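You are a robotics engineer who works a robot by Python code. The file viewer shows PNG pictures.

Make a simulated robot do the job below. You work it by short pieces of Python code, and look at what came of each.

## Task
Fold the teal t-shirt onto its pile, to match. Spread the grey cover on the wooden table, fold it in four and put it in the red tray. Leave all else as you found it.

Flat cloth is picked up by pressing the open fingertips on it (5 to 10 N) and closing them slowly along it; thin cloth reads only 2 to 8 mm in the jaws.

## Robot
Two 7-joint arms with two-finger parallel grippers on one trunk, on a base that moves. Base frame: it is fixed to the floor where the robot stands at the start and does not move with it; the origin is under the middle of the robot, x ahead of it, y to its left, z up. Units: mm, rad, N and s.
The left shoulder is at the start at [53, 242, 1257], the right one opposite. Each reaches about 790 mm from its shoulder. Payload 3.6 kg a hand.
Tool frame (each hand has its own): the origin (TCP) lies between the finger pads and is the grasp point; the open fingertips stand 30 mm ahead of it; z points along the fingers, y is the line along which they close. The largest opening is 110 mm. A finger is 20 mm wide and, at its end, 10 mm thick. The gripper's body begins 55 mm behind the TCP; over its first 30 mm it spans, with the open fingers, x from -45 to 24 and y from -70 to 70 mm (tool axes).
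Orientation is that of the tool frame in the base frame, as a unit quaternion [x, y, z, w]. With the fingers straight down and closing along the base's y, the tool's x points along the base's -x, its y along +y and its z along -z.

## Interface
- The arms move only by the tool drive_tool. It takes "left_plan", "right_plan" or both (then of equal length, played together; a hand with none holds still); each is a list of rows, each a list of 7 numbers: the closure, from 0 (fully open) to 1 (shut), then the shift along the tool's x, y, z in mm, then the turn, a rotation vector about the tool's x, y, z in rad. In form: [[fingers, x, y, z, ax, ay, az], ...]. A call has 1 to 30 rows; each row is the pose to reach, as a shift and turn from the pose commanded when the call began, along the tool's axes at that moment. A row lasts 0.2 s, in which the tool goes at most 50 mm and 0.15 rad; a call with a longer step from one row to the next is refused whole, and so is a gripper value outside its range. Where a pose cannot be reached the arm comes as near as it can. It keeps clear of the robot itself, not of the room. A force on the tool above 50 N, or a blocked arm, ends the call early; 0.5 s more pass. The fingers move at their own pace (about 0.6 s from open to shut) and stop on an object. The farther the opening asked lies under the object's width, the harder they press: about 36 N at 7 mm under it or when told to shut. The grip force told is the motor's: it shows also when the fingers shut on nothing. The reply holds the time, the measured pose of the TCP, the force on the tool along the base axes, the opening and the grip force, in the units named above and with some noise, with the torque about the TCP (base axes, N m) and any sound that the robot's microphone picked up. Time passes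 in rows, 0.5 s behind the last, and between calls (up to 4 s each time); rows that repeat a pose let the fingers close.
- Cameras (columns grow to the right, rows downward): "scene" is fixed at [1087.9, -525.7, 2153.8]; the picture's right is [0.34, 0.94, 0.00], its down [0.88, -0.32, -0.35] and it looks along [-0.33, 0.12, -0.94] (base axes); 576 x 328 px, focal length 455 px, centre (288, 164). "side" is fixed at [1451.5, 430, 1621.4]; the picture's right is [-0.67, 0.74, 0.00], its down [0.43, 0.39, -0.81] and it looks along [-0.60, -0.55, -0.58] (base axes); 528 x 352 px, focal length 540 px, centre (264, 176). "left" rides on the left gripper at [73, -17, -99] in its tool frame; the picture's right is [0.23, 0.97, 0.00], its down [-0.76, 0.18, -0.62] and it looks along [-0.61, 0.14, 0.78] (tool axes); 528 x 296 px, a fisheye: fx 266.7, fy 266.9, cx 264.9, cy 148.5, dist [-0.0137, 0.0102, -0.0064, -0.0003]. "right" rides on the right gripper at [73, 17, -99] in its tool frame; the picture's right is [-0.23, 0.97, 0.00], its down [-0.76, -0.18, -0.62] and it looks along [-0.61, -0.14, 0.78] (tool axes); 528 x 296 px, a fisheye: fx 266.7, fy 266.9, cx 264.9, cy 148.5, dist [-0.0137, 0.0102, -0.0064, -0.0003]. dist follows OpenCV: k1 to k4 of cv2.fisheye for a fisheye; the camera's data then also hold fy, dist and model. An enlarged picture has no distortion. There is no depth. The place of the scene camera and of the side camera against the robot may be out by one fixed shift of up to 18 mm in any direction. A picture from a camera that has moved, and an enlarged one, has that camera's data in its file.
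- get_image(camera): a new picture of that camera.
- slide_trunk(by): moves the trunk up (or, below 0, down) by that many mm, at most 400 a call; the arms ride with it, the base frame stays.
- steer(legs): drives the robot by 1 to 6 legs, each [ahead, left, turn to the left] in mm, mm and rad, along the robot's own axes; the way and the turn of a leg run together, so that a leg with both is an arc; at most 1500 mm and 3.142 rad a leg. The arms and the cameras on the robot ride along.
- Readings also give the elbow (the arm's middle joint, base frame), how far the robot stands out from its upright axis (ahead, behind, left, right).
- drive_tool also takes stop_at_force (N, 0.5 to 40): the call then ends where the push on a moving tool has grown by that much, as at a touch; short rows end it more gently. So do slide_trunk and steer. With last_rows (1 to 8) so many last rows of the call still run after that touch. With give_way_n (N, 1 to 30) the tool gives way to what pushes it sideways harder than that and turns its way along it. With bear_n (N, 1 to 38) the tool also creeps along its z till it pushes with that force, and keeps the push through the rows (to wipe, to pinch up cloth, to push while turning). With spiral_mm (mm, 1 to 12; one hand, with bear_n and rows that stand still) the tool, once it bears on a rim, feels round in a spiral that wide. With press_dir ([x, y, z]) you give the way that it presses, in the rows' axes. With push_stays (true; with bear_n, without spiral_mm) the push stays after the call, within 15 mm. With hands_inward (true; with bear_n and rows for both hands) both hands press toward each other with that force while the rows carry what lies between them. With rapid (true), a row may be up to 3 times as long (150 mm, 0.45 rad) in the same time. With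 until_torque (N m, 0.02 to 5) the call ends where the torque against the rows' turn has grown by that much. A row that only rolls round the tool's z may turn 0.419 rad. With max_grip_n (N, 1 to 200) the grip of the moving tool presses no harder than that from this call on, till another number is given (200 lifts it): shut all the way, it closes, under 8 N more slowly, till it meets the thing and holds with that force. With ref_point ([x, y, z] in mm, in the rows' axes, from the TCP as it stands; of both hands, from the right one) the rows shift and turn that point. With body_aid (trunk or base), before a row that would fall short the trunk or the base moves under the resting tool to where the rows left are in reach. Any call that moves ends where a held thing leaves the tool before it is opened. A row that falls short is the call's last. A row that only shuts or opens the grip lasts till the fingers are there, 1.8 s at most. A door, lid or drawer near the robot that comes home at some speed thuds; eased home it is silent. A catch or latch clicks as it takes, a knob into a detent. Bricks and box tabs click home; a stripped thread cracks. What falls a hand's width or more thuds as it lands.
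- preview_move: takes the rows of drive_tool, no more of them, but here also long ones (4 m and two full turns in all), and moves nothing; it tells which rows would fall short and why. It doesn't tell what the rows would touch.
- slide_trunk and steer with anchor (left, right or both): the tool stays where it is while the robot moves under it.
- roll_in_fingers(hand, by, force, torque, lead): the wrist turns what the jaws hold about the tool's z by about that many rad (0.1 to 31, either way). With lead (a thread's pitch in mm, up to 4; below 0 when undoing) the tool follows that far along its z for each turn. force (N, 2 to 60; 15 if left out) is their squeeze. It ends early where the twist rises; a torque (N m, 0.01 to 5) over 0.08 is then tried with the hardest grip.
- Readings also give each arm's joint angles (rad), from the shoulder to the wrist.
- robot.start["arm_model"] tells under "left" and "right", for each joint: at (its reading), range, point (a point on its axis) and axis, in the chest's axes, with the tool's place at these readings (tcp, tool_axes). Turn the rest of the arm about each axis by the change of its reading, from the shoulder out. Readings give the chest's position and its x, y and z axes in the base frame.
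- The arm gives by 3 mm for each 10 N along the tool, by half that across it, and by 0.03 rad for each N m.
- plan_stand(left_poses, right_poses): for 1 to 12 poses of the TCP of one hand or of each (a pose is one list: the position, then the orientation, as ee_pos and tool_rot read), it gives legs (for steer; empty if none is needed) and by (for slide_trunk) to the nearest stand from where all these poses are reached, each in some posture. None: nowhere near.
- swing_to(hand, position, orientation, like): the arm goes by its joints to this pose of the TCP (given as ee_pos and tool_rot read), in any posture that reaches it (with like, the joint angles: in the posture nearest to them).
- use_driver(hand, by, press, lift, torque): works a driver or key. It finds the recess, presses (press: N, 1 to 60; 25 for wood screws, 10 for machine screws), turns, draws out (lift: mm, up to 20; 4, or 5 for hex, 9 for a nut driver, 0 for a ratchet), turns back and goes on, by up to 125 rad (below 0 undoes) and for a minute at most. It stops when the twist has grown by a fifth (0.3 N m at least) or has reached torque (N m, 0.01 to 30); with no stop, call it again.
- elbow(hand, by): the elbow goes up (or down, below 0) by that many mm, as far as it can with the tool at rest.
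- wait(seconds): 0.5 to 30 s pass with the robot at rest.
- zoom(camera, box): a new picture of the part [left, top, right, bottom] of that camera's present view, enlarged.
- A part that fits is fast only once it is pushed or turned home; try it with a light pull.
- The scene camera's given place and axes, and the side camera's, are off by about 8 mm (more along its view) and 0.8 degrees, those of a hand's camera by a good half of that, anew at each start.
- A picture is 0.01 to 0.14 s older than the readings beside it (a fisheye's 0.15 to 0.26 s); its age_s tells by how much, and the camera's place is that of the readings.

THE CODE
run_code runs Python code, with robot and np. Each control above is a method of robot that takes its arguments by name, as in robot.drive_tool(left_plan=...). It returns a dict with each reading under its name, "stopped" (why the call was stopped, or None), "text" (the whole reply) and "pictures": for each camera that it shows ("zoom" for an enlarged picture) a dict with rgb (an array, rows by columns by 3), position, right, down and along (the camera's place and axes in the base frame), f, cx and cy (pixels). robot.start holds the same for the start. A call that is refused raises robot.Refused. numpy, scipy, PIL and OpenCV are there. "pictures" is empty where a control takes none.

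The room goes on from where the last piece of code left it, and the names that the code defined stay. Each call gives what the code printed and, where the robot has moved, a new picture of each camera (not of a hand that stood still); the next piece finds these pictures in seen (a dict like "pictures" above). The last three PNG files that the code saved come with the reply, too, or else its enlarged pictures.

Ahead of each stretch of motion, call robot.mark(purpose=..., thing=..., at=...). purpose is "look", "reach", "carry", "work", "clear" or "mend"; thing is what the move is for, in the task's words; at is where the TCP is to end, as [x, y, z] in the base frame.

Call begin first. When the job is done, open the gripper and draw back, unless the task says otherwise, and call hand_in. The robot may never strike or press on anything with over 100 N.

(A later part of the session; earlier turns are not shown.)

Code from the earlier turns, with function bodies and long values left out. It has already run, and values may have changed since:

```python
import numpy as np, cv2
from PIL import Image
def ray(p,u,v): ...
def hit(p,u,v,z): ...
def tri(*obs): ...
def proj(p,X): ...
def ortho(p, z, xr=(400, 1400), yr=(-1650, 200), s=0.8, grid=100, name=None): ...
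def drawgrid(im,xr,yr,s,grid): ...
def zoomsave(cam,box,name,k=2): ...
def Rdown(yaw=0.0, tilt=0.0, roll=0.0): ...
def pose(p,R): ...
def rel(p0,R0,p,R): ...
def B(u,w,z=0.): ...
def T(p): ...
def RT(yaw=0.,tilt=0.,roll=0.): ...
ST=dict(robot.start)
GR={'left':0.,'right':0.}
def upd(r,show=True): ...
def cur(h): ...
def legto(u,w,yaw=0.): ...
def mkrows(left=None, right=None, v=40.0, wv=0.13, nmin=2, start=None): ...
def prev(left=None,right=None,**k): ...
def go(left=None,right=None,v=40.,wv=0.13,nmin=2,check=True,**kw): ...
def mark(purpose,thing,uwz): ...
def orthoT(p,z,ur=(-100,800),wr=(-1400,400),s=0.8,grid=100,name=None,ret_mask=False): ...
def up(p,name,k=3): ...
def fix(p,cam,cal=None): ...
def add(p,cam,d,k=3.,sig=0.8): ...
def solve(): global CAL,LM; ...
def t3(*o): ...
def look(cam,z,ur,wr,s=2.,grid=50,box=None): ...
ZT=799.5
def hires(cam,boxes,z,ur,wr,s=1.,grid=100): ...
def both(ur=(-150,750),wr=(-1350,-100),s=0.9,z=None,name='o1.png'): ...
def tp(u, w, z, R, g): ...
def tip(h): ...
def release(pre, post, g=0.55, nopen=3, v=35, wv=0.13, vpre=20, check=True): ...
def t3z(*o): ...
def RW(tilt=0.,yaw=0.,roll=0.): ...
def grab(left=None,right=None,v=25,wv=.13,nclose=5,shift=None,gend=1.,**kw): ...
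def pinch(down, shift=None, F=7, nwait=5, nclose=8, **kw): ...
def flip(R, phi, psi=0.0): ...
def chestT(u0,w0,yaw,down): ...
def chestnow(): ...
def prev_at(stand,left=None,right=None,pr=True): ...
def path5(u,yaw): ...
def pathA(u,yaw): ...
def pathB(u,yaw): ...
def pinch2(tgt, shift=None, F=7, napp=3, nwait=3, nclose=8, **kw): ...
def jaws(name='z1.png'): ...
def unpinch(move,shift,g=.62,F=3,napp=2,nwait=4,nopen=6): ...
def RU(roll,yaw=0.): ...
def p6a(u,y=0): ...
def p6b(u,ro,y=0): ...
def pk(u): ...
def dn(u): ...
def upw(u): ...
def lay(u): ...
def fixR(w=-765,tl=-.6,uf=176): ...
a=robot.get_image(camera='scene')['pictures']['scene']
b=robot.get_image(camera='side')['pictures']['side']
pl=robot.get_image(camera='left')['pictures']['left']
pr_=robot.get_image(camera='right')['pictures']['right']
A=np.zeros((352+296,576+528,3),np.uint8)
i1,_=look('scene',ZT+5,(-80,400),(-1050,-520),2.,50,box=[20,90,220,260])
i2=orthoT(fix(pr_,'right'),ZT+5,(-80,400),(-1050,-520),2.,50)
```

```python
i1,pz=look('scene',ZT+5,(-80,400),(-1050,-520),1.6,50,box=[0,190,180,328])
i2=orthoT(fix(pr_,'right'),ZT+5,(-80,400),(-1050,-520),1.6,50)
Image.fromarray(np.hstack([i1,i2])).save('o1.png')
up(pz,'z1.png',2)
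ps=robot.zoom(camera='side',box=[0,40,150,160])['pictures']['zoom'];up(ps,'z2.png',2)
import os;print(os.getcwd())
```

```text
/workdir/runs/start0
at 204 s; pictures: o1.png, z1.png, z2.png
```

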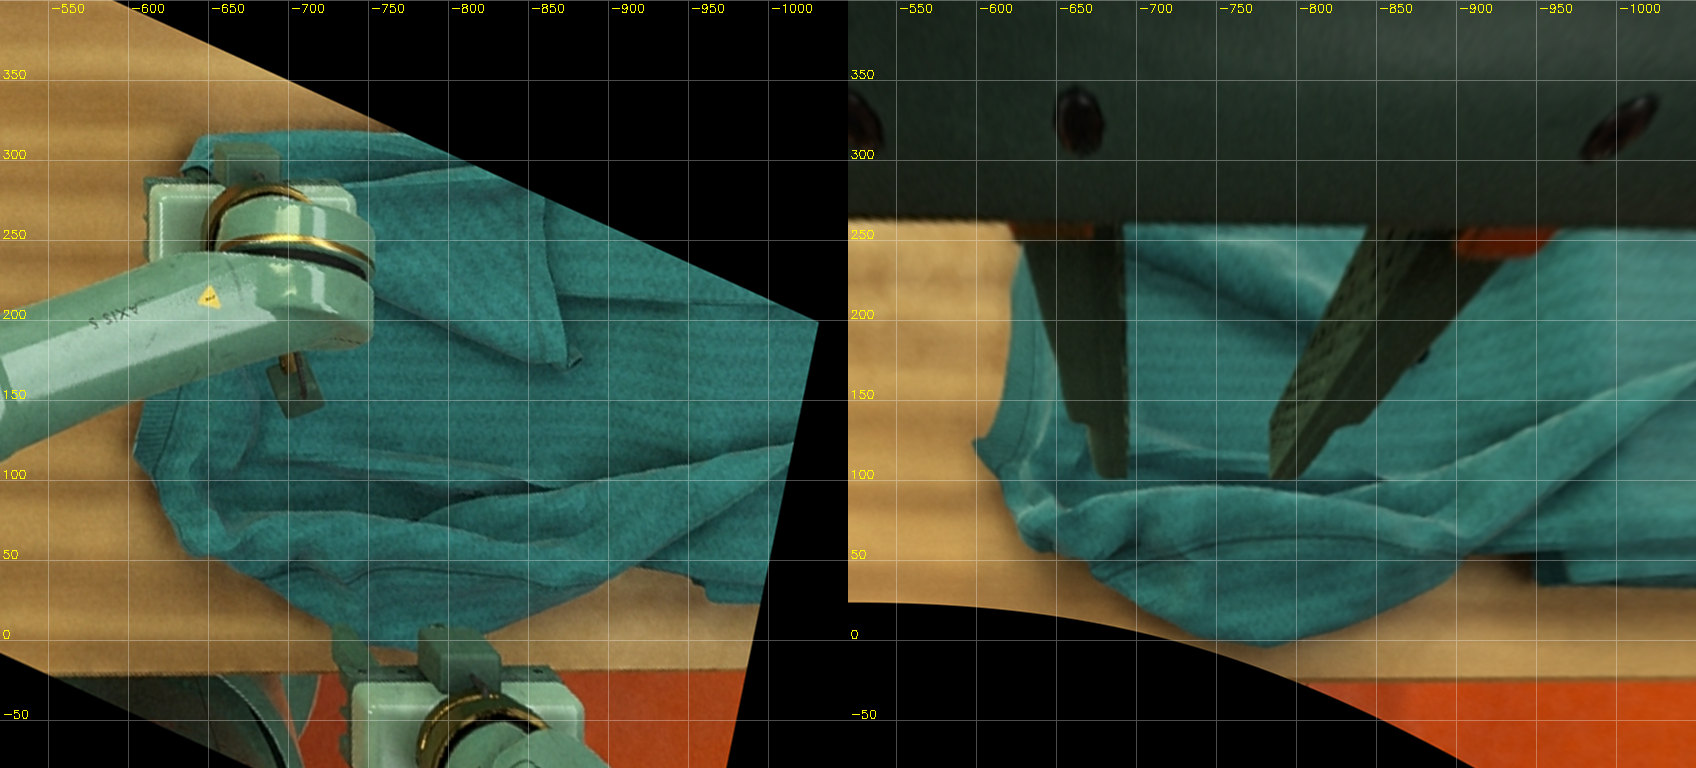

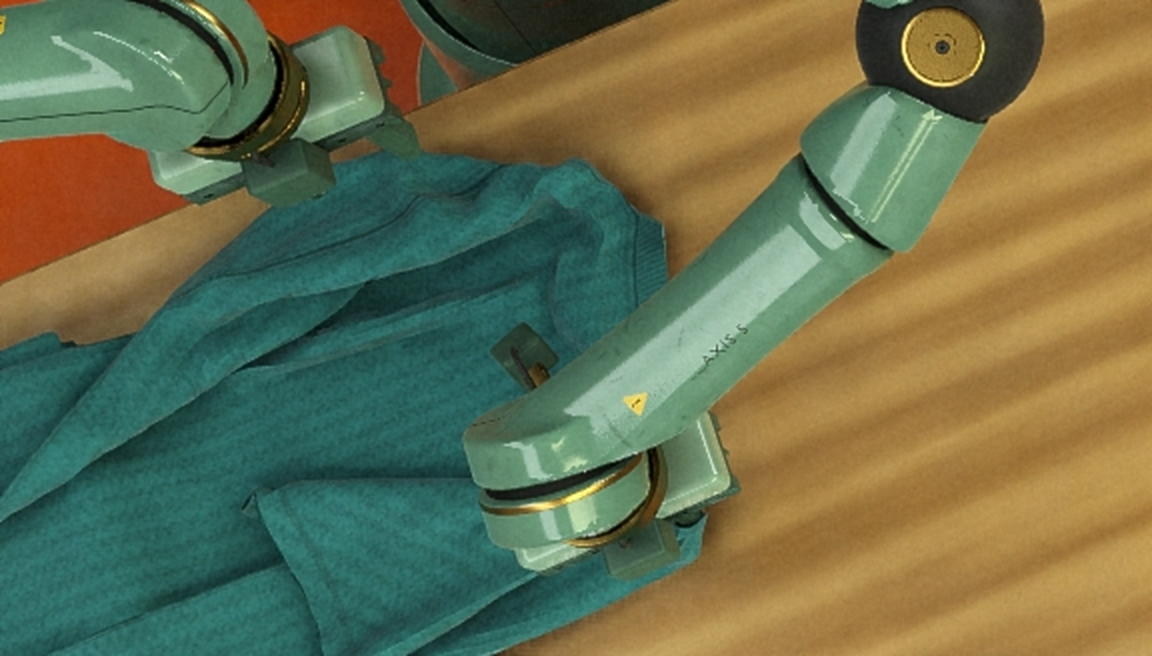

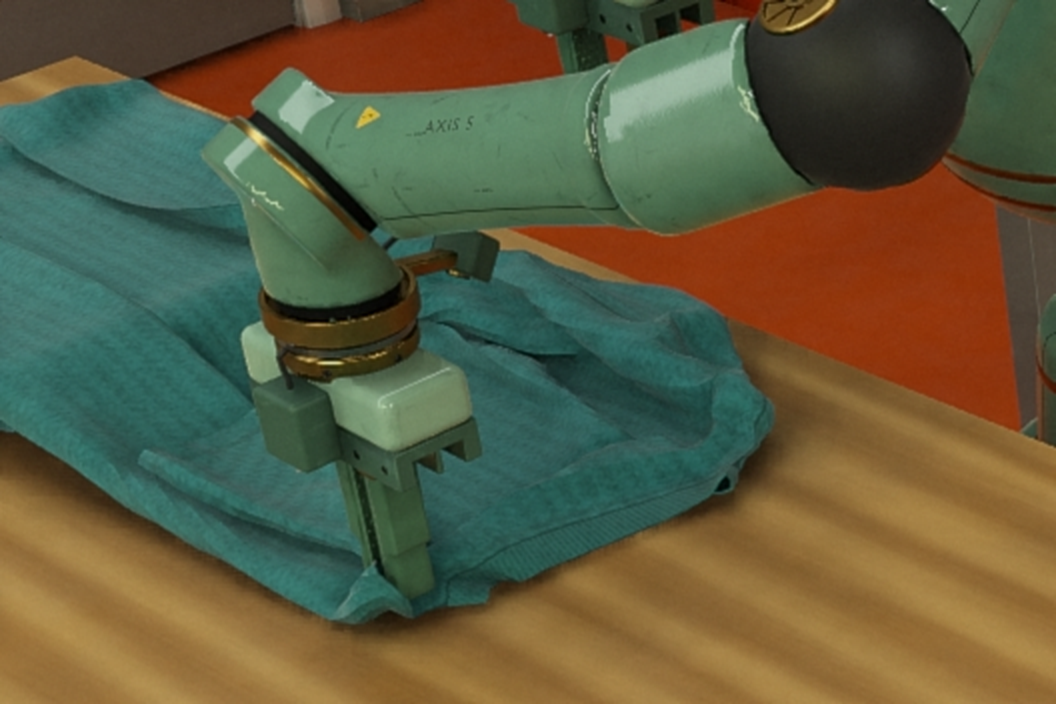

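```python
def fixR(w=-765,tl=-.6,uf=176,ro=0.): return [tp(25,-750,90,RW(0,-.9),.58),tp(12,w,30,RW(0,-1.57),.58),tp(12,w,2,RW(0,-1.57),.58),tp(25,w,2,RW(0,-1.57),1),tp(10,w,70,RW(0,-1.57),1),tp(35,w,128,RW(-.15,-1.57),1),tp(115,w,85,RW(tl*.7,-1.57,ro*.7),1),tp(uf,w,24,RW(tl,-1.57,ro),1),tp(uf+20,w,70,RW(tl*.8,-1.57,ro),.8)]
def Lh(n,ro=-.7): return [tp(284,-646,14,RU(ro*min(1,(i+1)/2)),1) for i in range(n)]
for tl,ro in[(-.6,0),(-.5,0),(-.4,0),(-.3,0),(-.6,.2),(-.6,-.2),(-.5,.2)]:
    R_=fixR(tl=tl,ro=ro);print(tl,ro,end=' ');prev(Lh(len(R_)),R_)
print(ST['right_joint_angles'] if 'right_joint_angles' in ST else list(ST.keys()))
```

```text
-0.6 0 28 rows: right hand would fall short: row 24, 25, 26, 27, 28 (row 24: joint 2 at its end (1 is at the shoulder); short by 8.0 mm and 0.017 rad; the last pose is in reach with the trunk moved by -200.0 mm; with body_aid the robot looks for a place from which the rows are in reach)
-0.5 0 28 rows: right hand would fall short: row 25, 26, 27, 28 (row 25: joint 2 at its end (1 is at the shoulder); short by 30.0 mm and 0.052 rad; the last pose is in reach with the trunk moved by -250.0 mm; with body_aid the robot looks for a place from which the rows are in reach)
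-0.4 0 28 rows: right hand would fall short: row 25, 26, 27, 28 (row 25: joint 2 at its end (1 is at the shoulder); short by 14.0 mm and 0.017 rad; the last pose is in reach with the trunk moved by -200.0 mm; with body_aid the robot looks for a place from which the rows are in reach)
-0.3 0 28 rows: right hand would fall short: row 26, 27, 28 (row 26: joint 2 at its end (1 is at the shoulder); short by 16.0 mm and 0.017 rad; the last pose is in reach with the trunk moved by -150.0 mm; with body_aid the robot looks for a place from which the rows are in reach)
-0.6 0.2 28 rows: right hand would fall short: row 25, 26, 27, 28 (row 25: joint 2 at its end (1 is at the shoulder); short by 39.0 mm and 0.087 rad; the last pose is in reach with the trunk moved by -250.0 mm; with body_aid the robot looks for a place from which the rows are in reach)
-0.6 -0.2 28 rows: right hand would fall short: row 24, 25, 26, 27, 28 (row 24: joint 2 at its end (1 is at the shoulder); short by 19.0 mm and 0.052 rad; no clear posture reaches the last pose from here; it does with the base 100.0 mm ahead and 0.0 to the left and the trunk moved by -150.0; with body_aid the robot looks for a place from which the rows are in reach)
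-0.5 0.2 28 rows: right hand would fall short: row 25, 26, 27, 28 (row 25: joint 2 at its end (1 is at the shoulder); short by 21.0 mm and 0.035 rad; the last pose is in reach with the trunk moved by -200.0 mm; with body_aid the robot looks for a place from which the rows are in reach)
['stopped', 'text', 'time_s', 'left_ee_pos', 'left_tool_rot', 'left_wrist_force', 'left_moment', 'left_grip_width', 'left_finger_force', 'left_joint angles', 'left_elbow', 'right_ee_pos', 'right_tool_rot', 'right_wrist_force', 'right_moment', 'right_grip_width', 'right_finger_force', 'right_joint angles', 'right_elbow', 'trunk travel left (down, up)', 'robot x, y, heading', 'stands out', 'chest position', 'chest axes', 'pictures', 'arm_model', "left joints allow a turn about the tool's z of", "right joints allow a turn about the tool's z of", 'left_mean force', 'right_mean force']
at 204 s; pictures: scene, side
```

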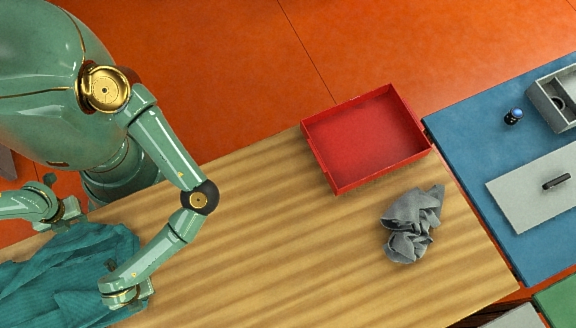

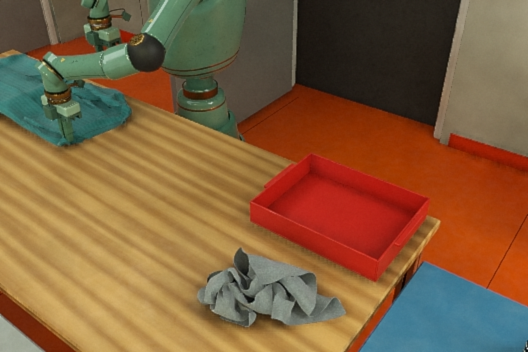

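```python
for st in[(-259,-641,-.503,170),(-259,-641,-.503,120),(-250,-641,-.2,20),(-245,-641,0,20),(-245,-641,-.1,20),(-250,-641,-.25,90)]:
    for tl in(-.6,-.45):
        R_=fixR(tl=tl);print(tl,end=' ');prev_at(st,Lh(len(R_)),R_)
print(ST['stands out'],ST['right_joint angles'],ST['left_joint angles'])
```

```text
-0.6 (-259, -641, -0.503, 170) right hand would fall short: row 1, 8, 9 (row 1: the arm would meet the robot's body; short by 71.0 mm and 0.419 rad; no clear posture reaches the last pose from here; it does with the base 100.0 mm ahead and 0.0 to the left; it does with the tool turned by [0.192, -0.175, -0.052] rad about the base axes; with body_aid the robot
-0.45 (-259, -641, -0.503, 170) right hand would fall short: row 1 (row 1: the arm would meet the robot's body; short by 71.0 mm and 0.419 rad; another posture of the arm reaches the last pose; )
-0.6 (-259, -641, -0.503, 120) right hand would fall short: row 8, 9 (row 8: joint 2 at its end ; short by 30.0 mm and 0.052 rad; no clear posture reaches the last pose from here; it does with the base 100.0 mm ahead and 0.0 to the left; it does with the tool turned by [0.367, -0.349, -0.122] rad about the base axes; with body_aid the ro
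-0.45 (-259, -641, -0.503, 120) right hand would fall short: row 8 (row 8: joint 2 at its end ; short by 4.0 mm and 0.0 rad; another posture of the arm reaches the last pose; )
-0.6 (-250, -641, -0.2, 20) every row is in reach
-0.45 (-250, -641, -0.2, 20) every row is in reach
-0.6 (-245, -641, 0, 20) every row is in reach
-0.45 (-245, -641, 0, 20) every row is in reach
-0.6 (-245, -641, -0.1, 20) every row is in reach
-0.45 (-245, -641, -0.1, 20) every row is in reach
-0.6 (-250, -641, -0.25, 90) every row is in reach
-0.45 (-250, -641, -0.25, 90) every row is in reach
[530.0, 290.0, 520.0, 300.0] [1.67, -0.061, -1.852, 1.815, -2.093, 1.543, -2.213] [1.084, 0.791, -1.384, 1.58, 1.616, -1.546, 1.751]
at 204 s; pictures: scene, side
```

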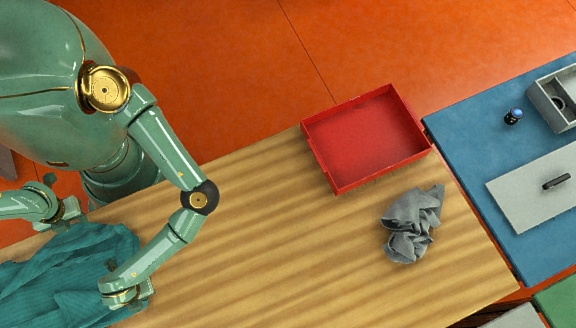

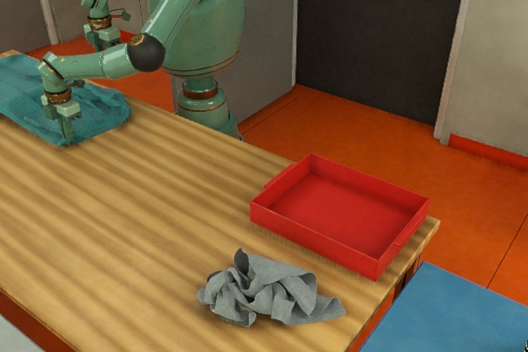

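```python
mark('mend','teal t-shirt',(12,-765,ZT+55))
upd(robot.steer(legs=[legto(-254,-641,-.2)],anchor='both'))
r=go(Lh(2),[tp(25,-750,85,RW(0,-.9),.58),tp(12,-765,28,RW(0,-1.57),.58)])
print(tip('left'),tip('right'))
i1,pz=look('scene',ZT+5,(-80,400),(-1050,-520),1.6,50,box=[0,190,180,328])
i2,p2=look('right',ZT+5,(-80,400),(-1050,-520),1.6,50)
Image.fromarray(np.hstack([i1,i2])).save('o1.png');up(p2,'r.png',2.5)
```

```text
left uwz [ 283.3 -642.   840.1] F [0.1, -0.6, 1.2] w 6.3 gf 18.6 elb [ 127. -397. 1093.]
right uwz [  50.6 -718.8  958.7] F [0.0, 0.0, -0.2] w 44.3 gf 0.0 elb [  50. -998. 1227.]
stopped: None | base [-253. -641.] -0.194 chest z 1239.6 t 207.3
left uwz [ 284.6 -626.3  836.4] F [0.2, 0.0, 0.5] w 6.1 gf 17.0 elb [  75. -314. 1045.]
right uwz [  12.  -764.9  857.1] F [-0.2, -0.2, 0.1] w 44.3 gf 0.0 elb [   -8. -1047.  1105.]
stopped: None | base [-253. -641.] -0.195 chest z 1239.6 t 210.7
["left joints allow a turn about the tool's z of: [3.84, -2.793]", "right joints allow a turn about the tool's z of: [3.665, -3.316]"]
[ 284.6 -645.7   14. ] [  12.  -764.9   27.6]
at 211 s; pictures: scene, right, left, side, o1.png, r.png
```

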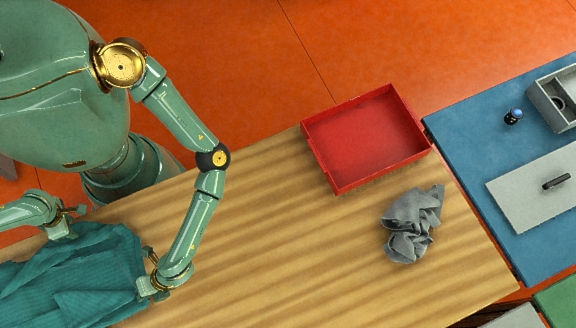

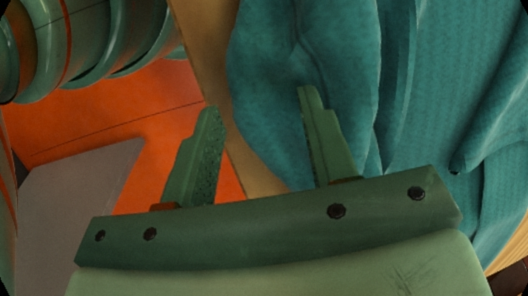

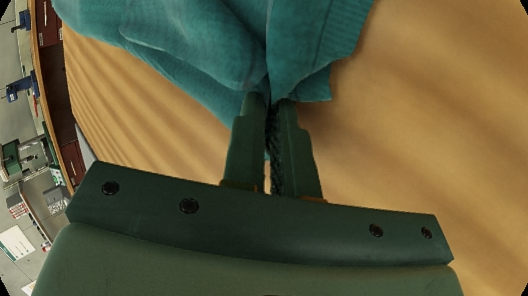

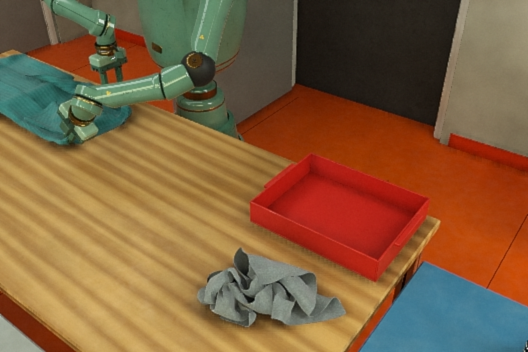

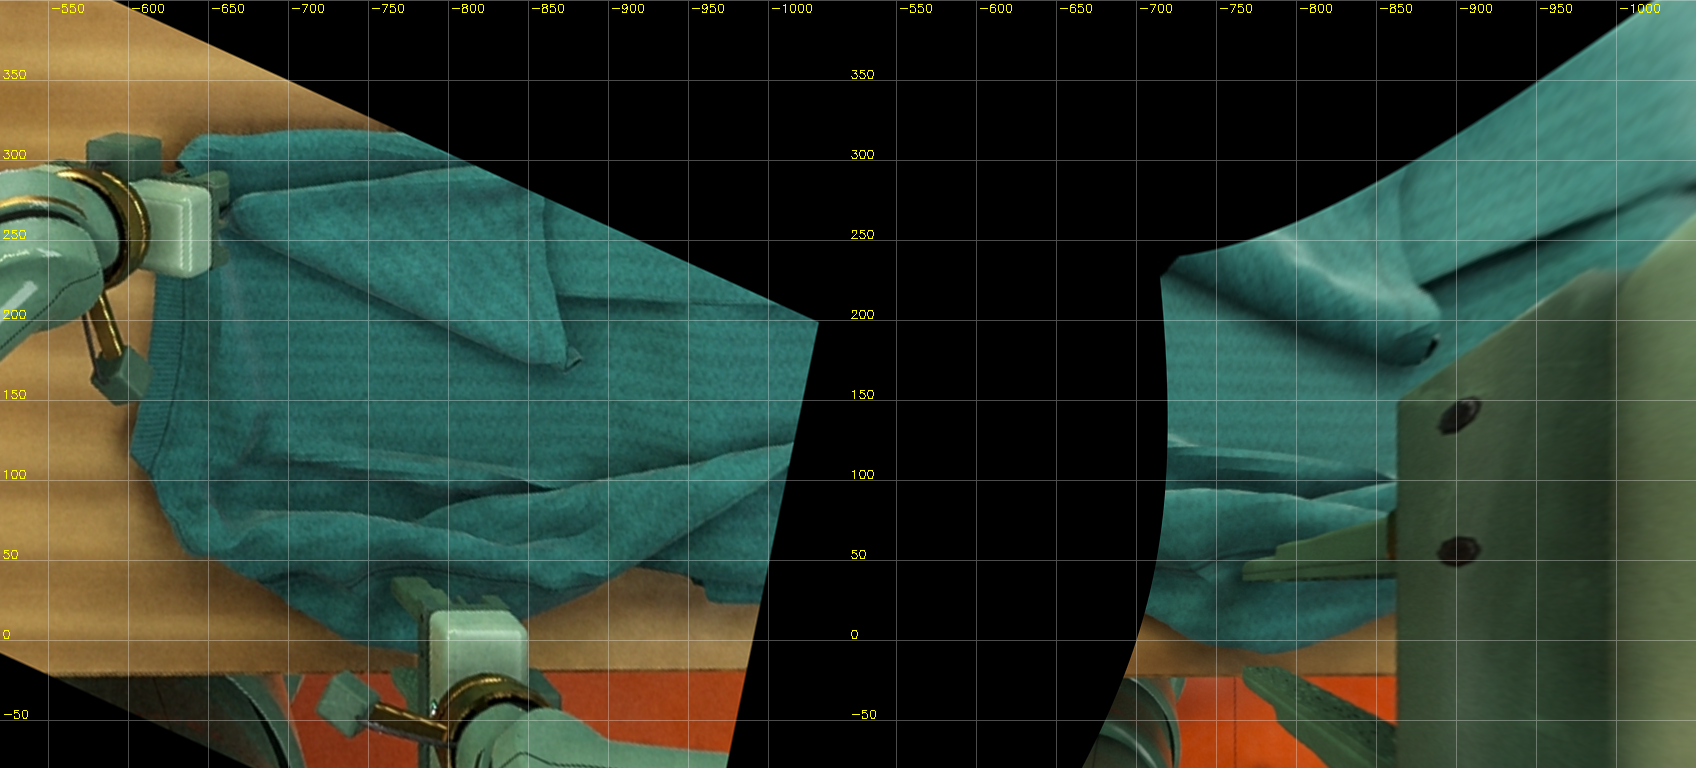

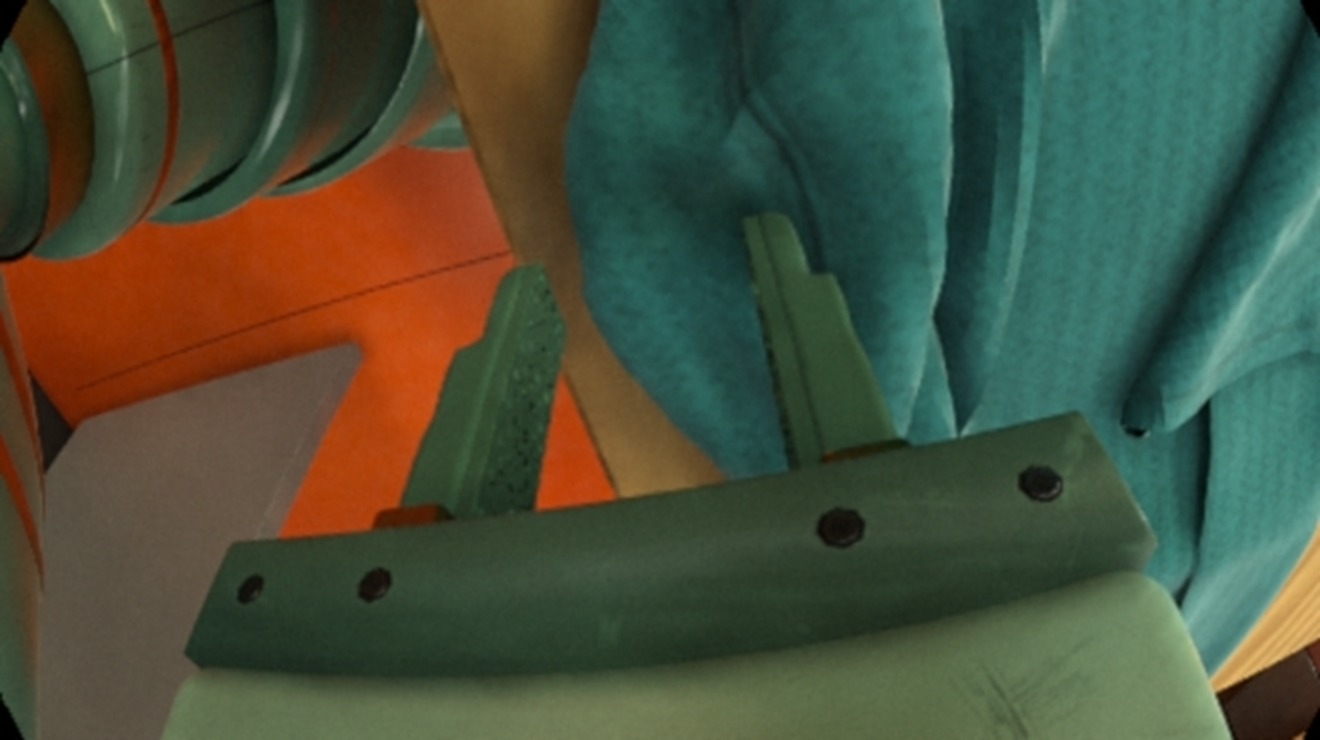

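```python
mark('mend','teal t-shirt',(20,-765,ZT+32))
r=pinch2({'right':(10,-767,5)},{'right':(11,0,0)},F=6,napp=3,nwait=2,nclose=7)
print(tip('right'))
Z=robot.zoom(camera='right',box=[140,10,420,200])['pictures']['zoom'];up(Z,'z1.png',1.5)
pz=robot.zoom(camera='scene',box=[0,190,180,328])['pictures']['zoom'];up(pz,'z2.png',2)
```

```text
left uwz [ 284.4 -626.3  836.5] F [0.1, 0.1, 0.1] w 6.1 gf 17.4 elb [  75. -314. 1045.]
right uwz [  20.2 -767.1  835.2] F [-1.5, 0.1, 4.9] w 7.1 gf 4.6 elb [  -13. -1046.  1095.]
stopped: None | base [-253. -641.] -0.195 chest z 1239.6 t 213.8
["right joints allow a turn about the tool's z of: [3.665, -3.142]"]
[  20.3 -767.     5.7]
at 214 s; pictures: scene, right, side, z1.png, z2.png
```

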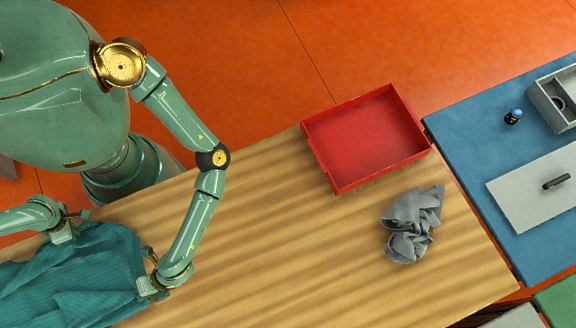

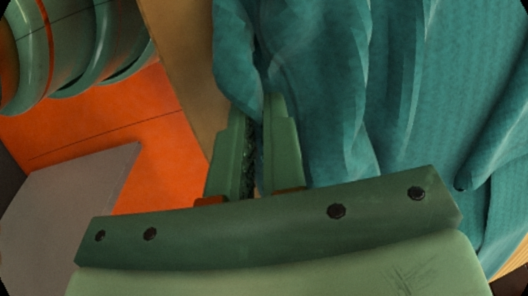

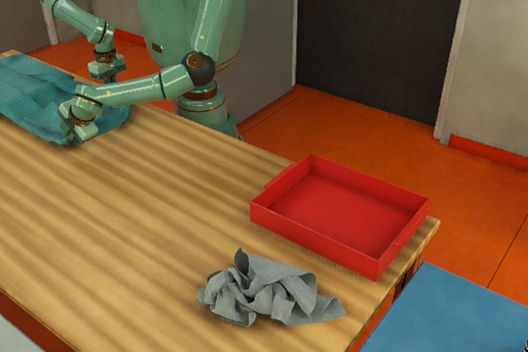

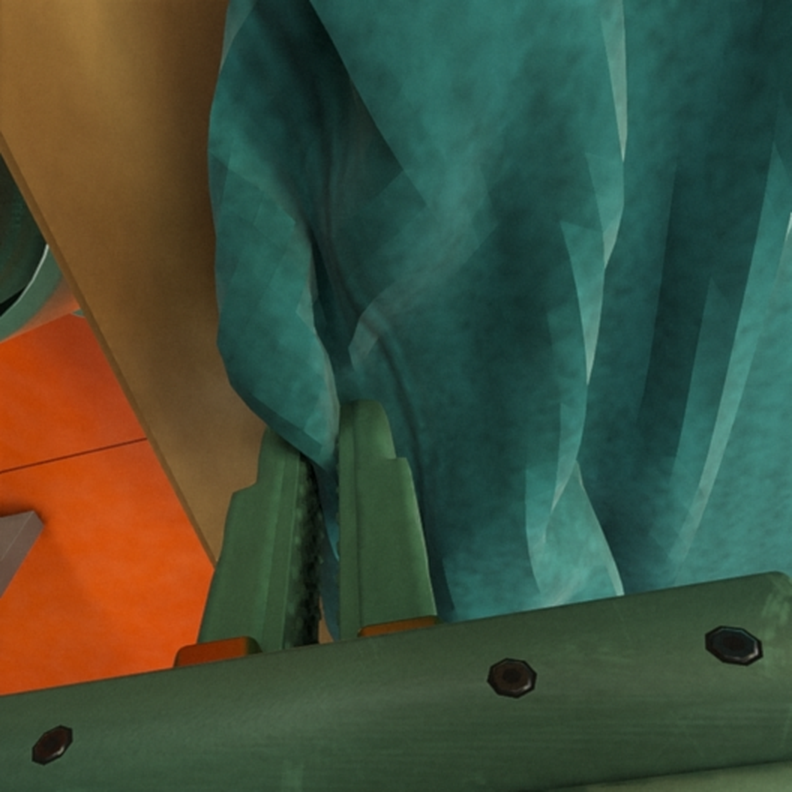

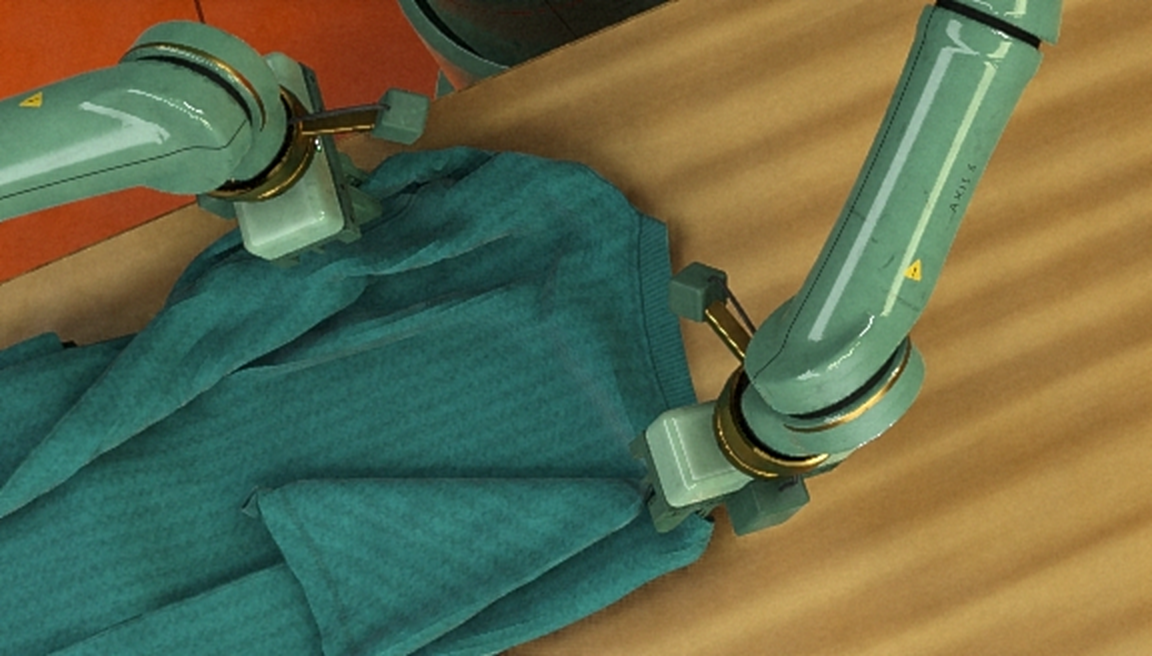

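```python
mark('mend','teal t-shirt',(40,-765,ZT+155))
r=go(right=[tp(8,-767,65,RW(0,-1.57),1),tp(38,-765,126,RW(-.15,-1.57),1)],v=30)
print(tip('right'))
pz=robot.zoom(camera='scene',box=[0,190,180,328])['pictures']['zoom'];up(pz,'z2.png',2)
ps=robot.zoom(camera='side',box=[20,30,170,150])['pictures']['zoom'];up(ps,'z1.png',2)
up(r['pictures']['right'] if 'right' in r['pictures'] else robot.get_image(camera='right')['pictures']['right'],'r.png',2.5)
```

```text
left uwz [ 284.8 -626.3  836.4] F [0.1, 0.2, 0.1] w 6.1 gf 17.3 elb [  75. -314. 1045.]
right uwz [  43.7 -765.   953.3] F [-0.1, 0.0, -0.2] w 4.8 gf 35.7 elb [   17. -1048.  1165.]
stopped: None | base [-253. -641.] -0.195 chest z 1239.5 t 215.5
["right joints allow a turn about the tool's z of: [4.014, -2.443]"]
[  39.1 -765.1  124.2]
at 216 s; pictures: scene, right, side, z2.png, z1.png, r.png
```

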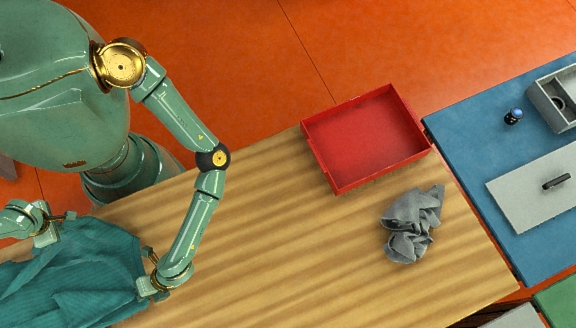

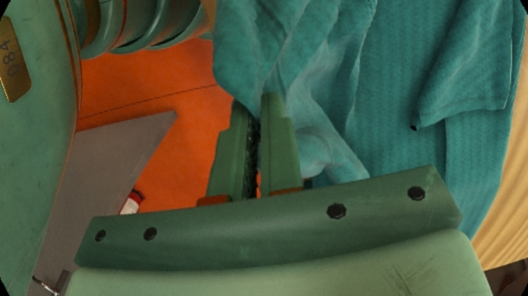

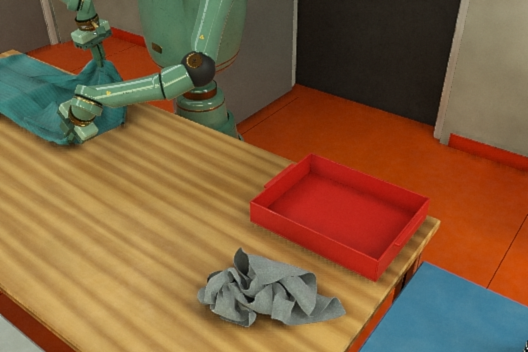

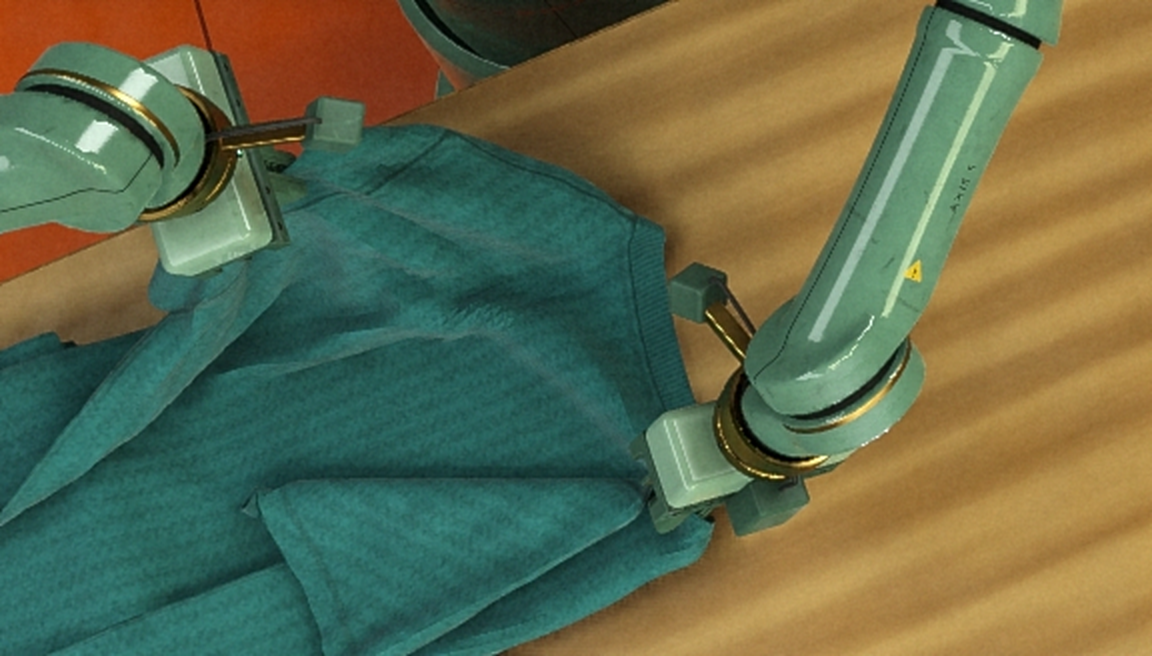

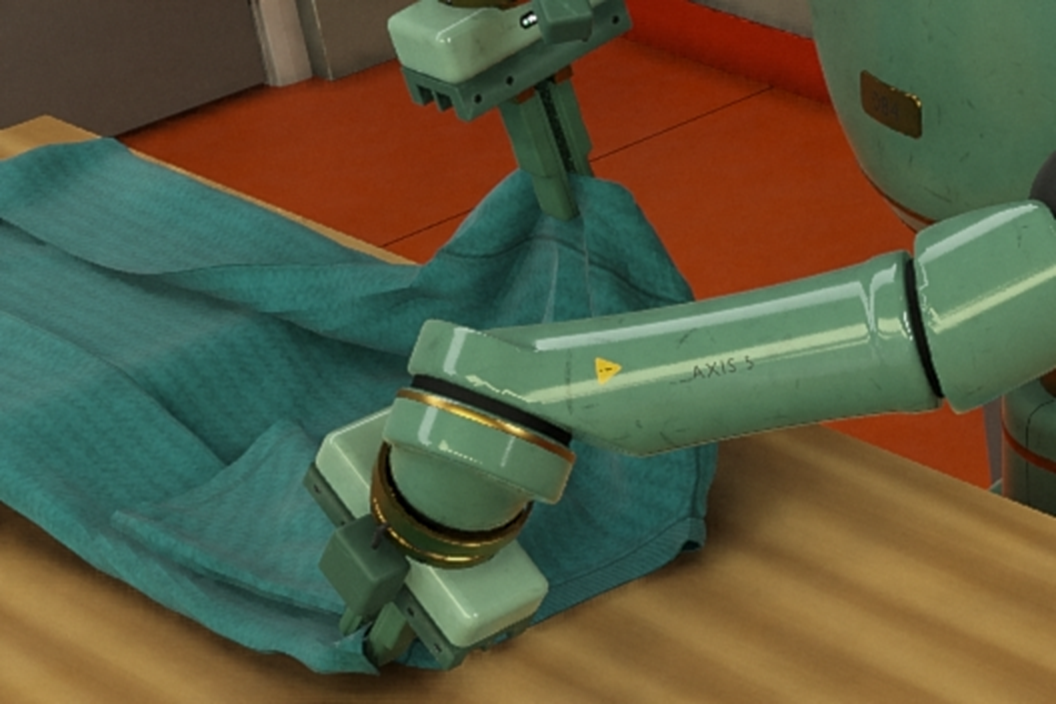

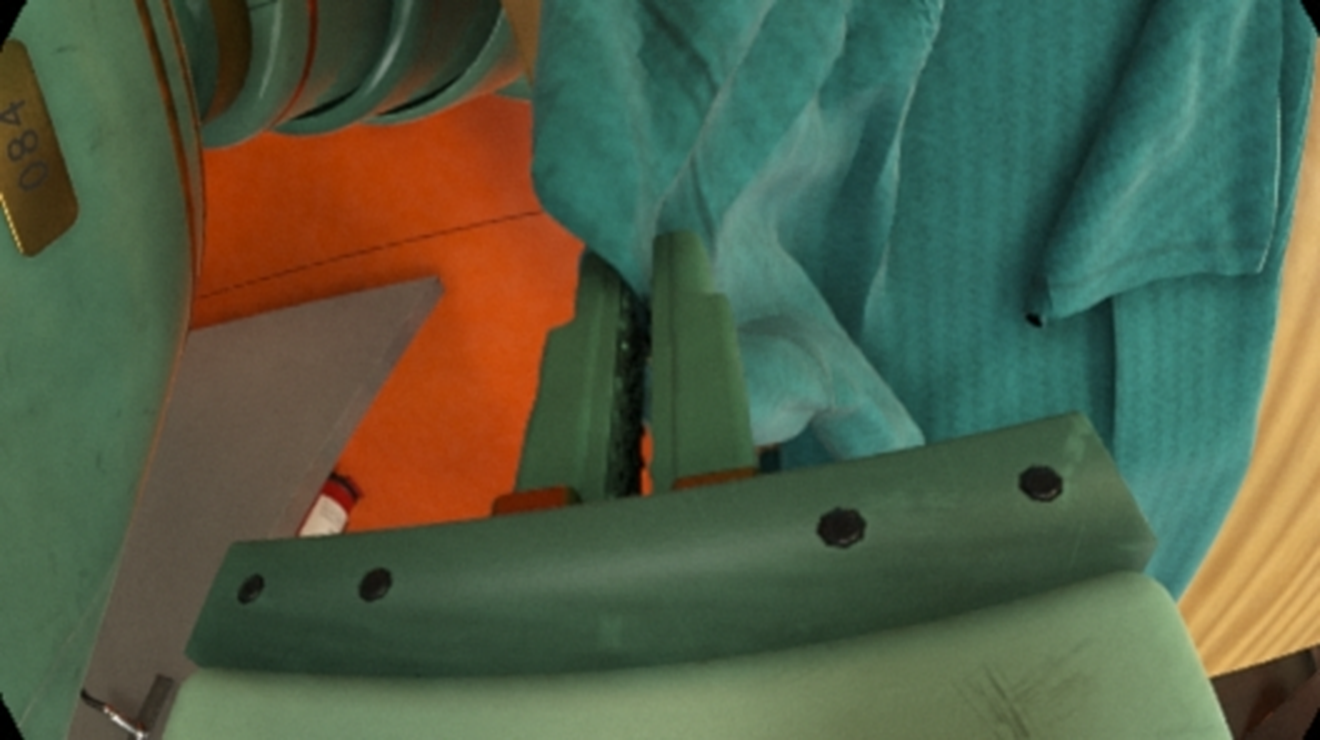

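```python
Z1=robot.zoom(camera='right',box=[170,-110,470,130])['pictures']['zoom'] if False else None
try:
    Z1=robot.zoom(camera='right',box=[200,0,460,150])['pictures']['zoom']
except Exception as e: print(e)
up(Z1,'z1.png',1.6)
Sz=robot.zoom(camera='scene',box=[30,200,150,290])['pictures']['zoom'];up(Sz,'z2.png',2)
Dz=robot.zoom(camera='side',box=[55,45,145,135])['pictures']['zoom'];up(Dz,'z3.png',2)
print(Z1['rgb'].shape,Sz['rgb'].shape,Dz['rgb'].shape)
```

```text
(528, 528, 3) (328, 576, 3) (352, 528, 3)
at 216 s; pictures: z1.png, z2.png, z3.png
```

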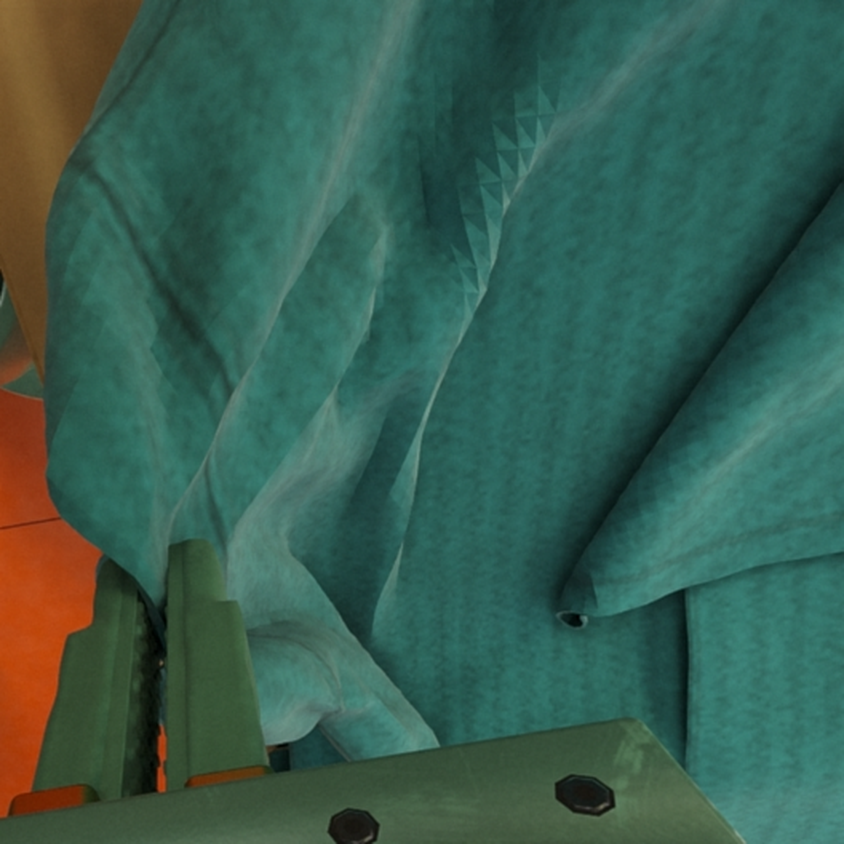

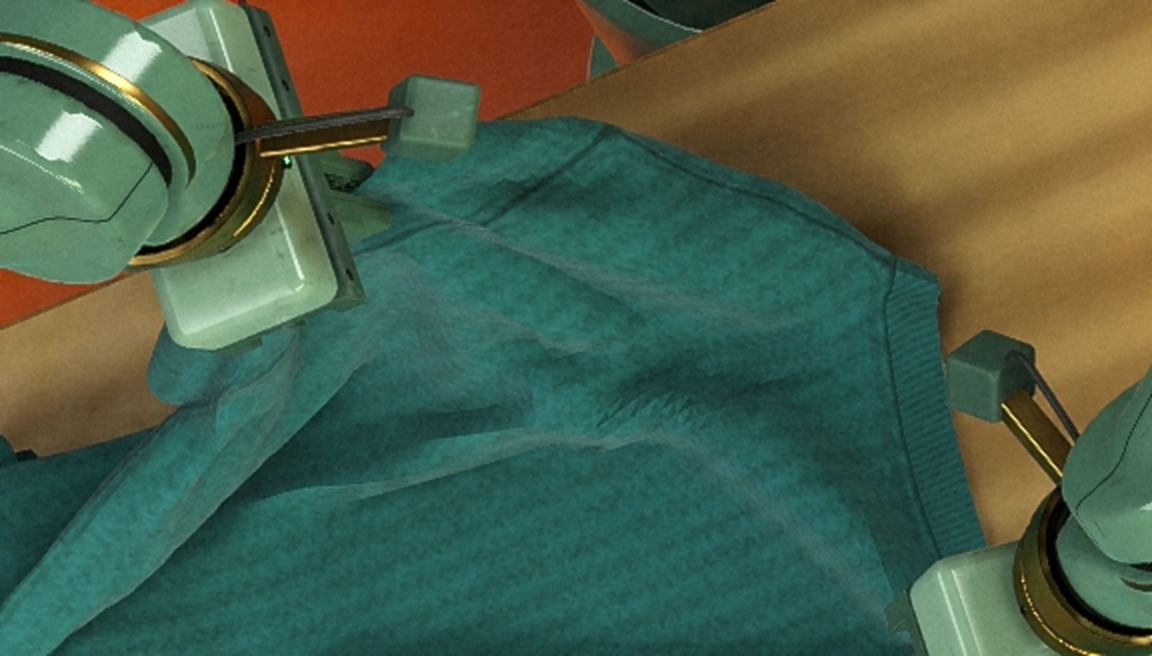

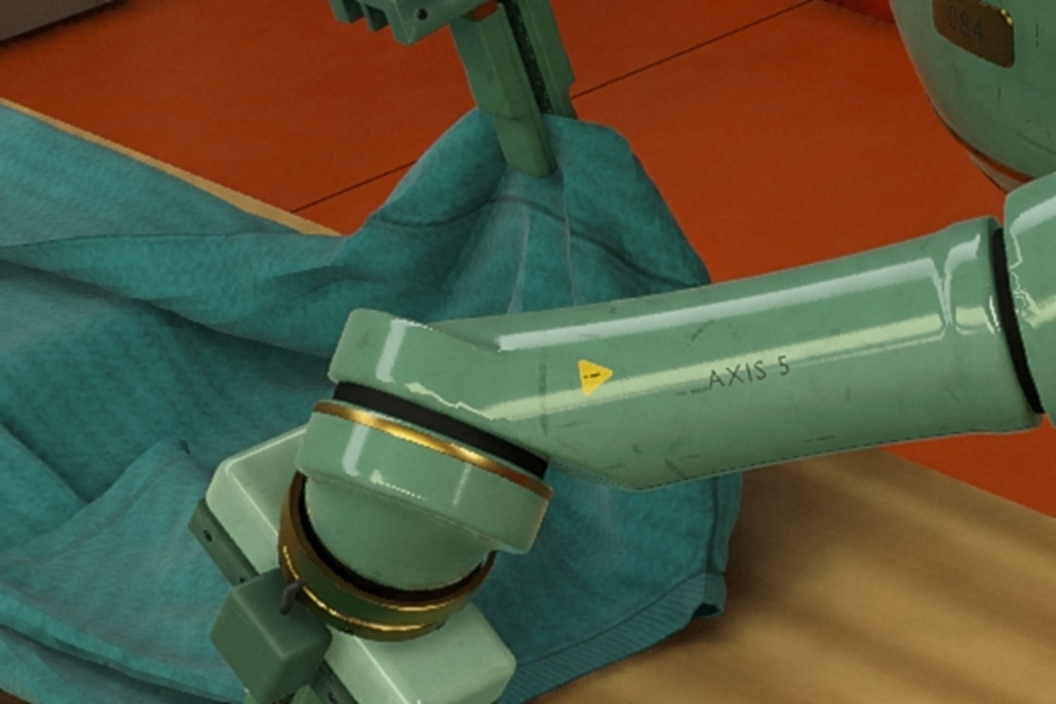

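```python
print('shoulder pt',t3z((Sz,'scene',610,130,2),(Z1,'right',75,160,1.6)))
print('neck seam',t3z((Sz,'scene',893,260,2),(Dz,'side',724,575,2)))
print('armhole at ridge',t3z((Sz,'scene',452,220,2),(Z1,'right',208,462,1.6),(Dz,'side',565,222,2)))
print('ridge zigzag',t3z((Sz,'scene',650,428,2),(Z1,'right',520,175,1.6)))
print('ridge mid',t3z((Sz,'scene',540,440,2),(Z1,'right',455,355,1.6)))
i1=orthoT(fix(Sz,'scene'),ZT+5,(-80,330),(-950,-560),2,50);i2=orthoT(fix(Z1,'right'),ZT+5,(-80,330),(-950,-560),2,50)
Image.fromarray(np.hstack([i1,i2])).save('o1.png')
import glob;print(sorted(glob.glob('*.png')))
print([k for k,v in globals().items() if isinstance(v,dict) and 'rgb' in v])
```

```text
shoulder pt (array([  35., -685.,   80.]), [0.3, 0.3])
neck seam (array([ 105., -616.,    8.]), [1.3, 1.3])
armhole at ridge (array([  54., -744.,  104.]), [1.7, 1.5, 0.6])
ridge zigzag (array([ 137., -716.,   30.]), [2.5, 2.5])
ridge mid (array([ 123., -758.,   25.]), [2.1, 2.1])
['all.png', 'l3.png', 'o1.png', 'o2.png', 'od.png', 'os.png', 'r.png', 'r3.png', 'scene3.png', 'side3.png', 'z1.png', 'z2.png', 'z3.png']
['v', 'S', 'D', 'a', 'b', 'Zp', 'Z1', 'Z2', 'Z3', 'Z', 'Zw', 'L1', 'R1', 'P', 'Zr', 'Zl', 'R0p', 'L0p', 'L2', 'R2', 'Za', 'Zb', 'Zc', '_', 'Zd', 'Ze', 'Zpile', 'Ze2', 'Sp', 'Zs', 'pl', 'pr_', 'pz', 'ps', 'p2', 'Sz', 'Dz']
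at 216 s; pictures: o1.png
```

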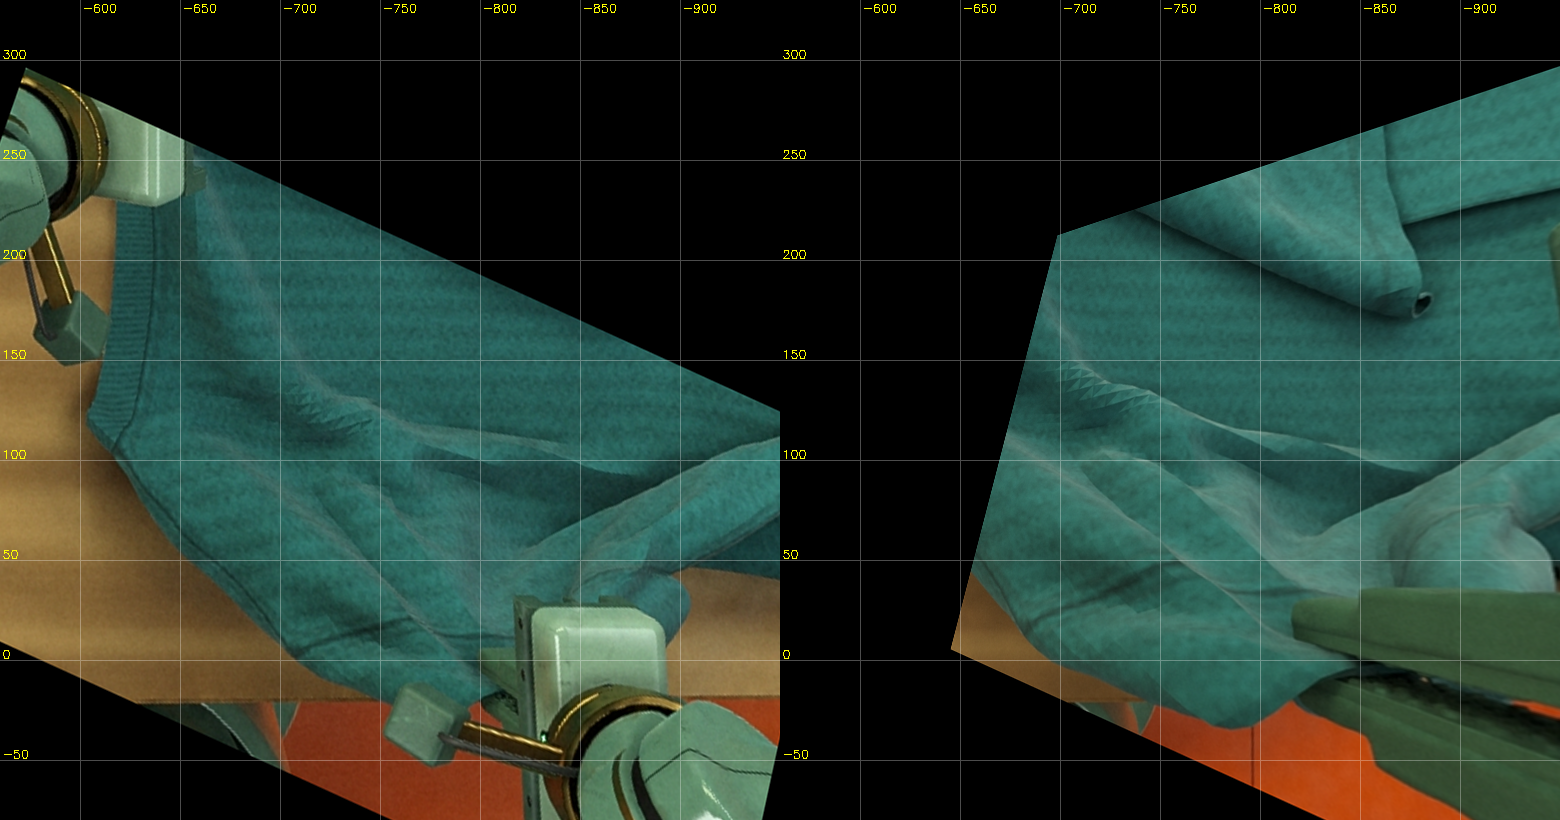

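```python
s0=robot.start['pictures'];print(s0.keys())
i1=orthoT(fix(s0['scene'],'scene'),ZT,(-150,750),(-1350,0),0.9,100);i2=orthoT(fix(s0['side'],'side'),ZT,(-150,750),(-1350,0),0.9,100)
Image.fromarray(np.vstack([i1,i2])).save('o1.png')
```

```text
dict_keys(['scene', 'right', 'left', 'side'])
at 216 s; pictures: o1.png
```

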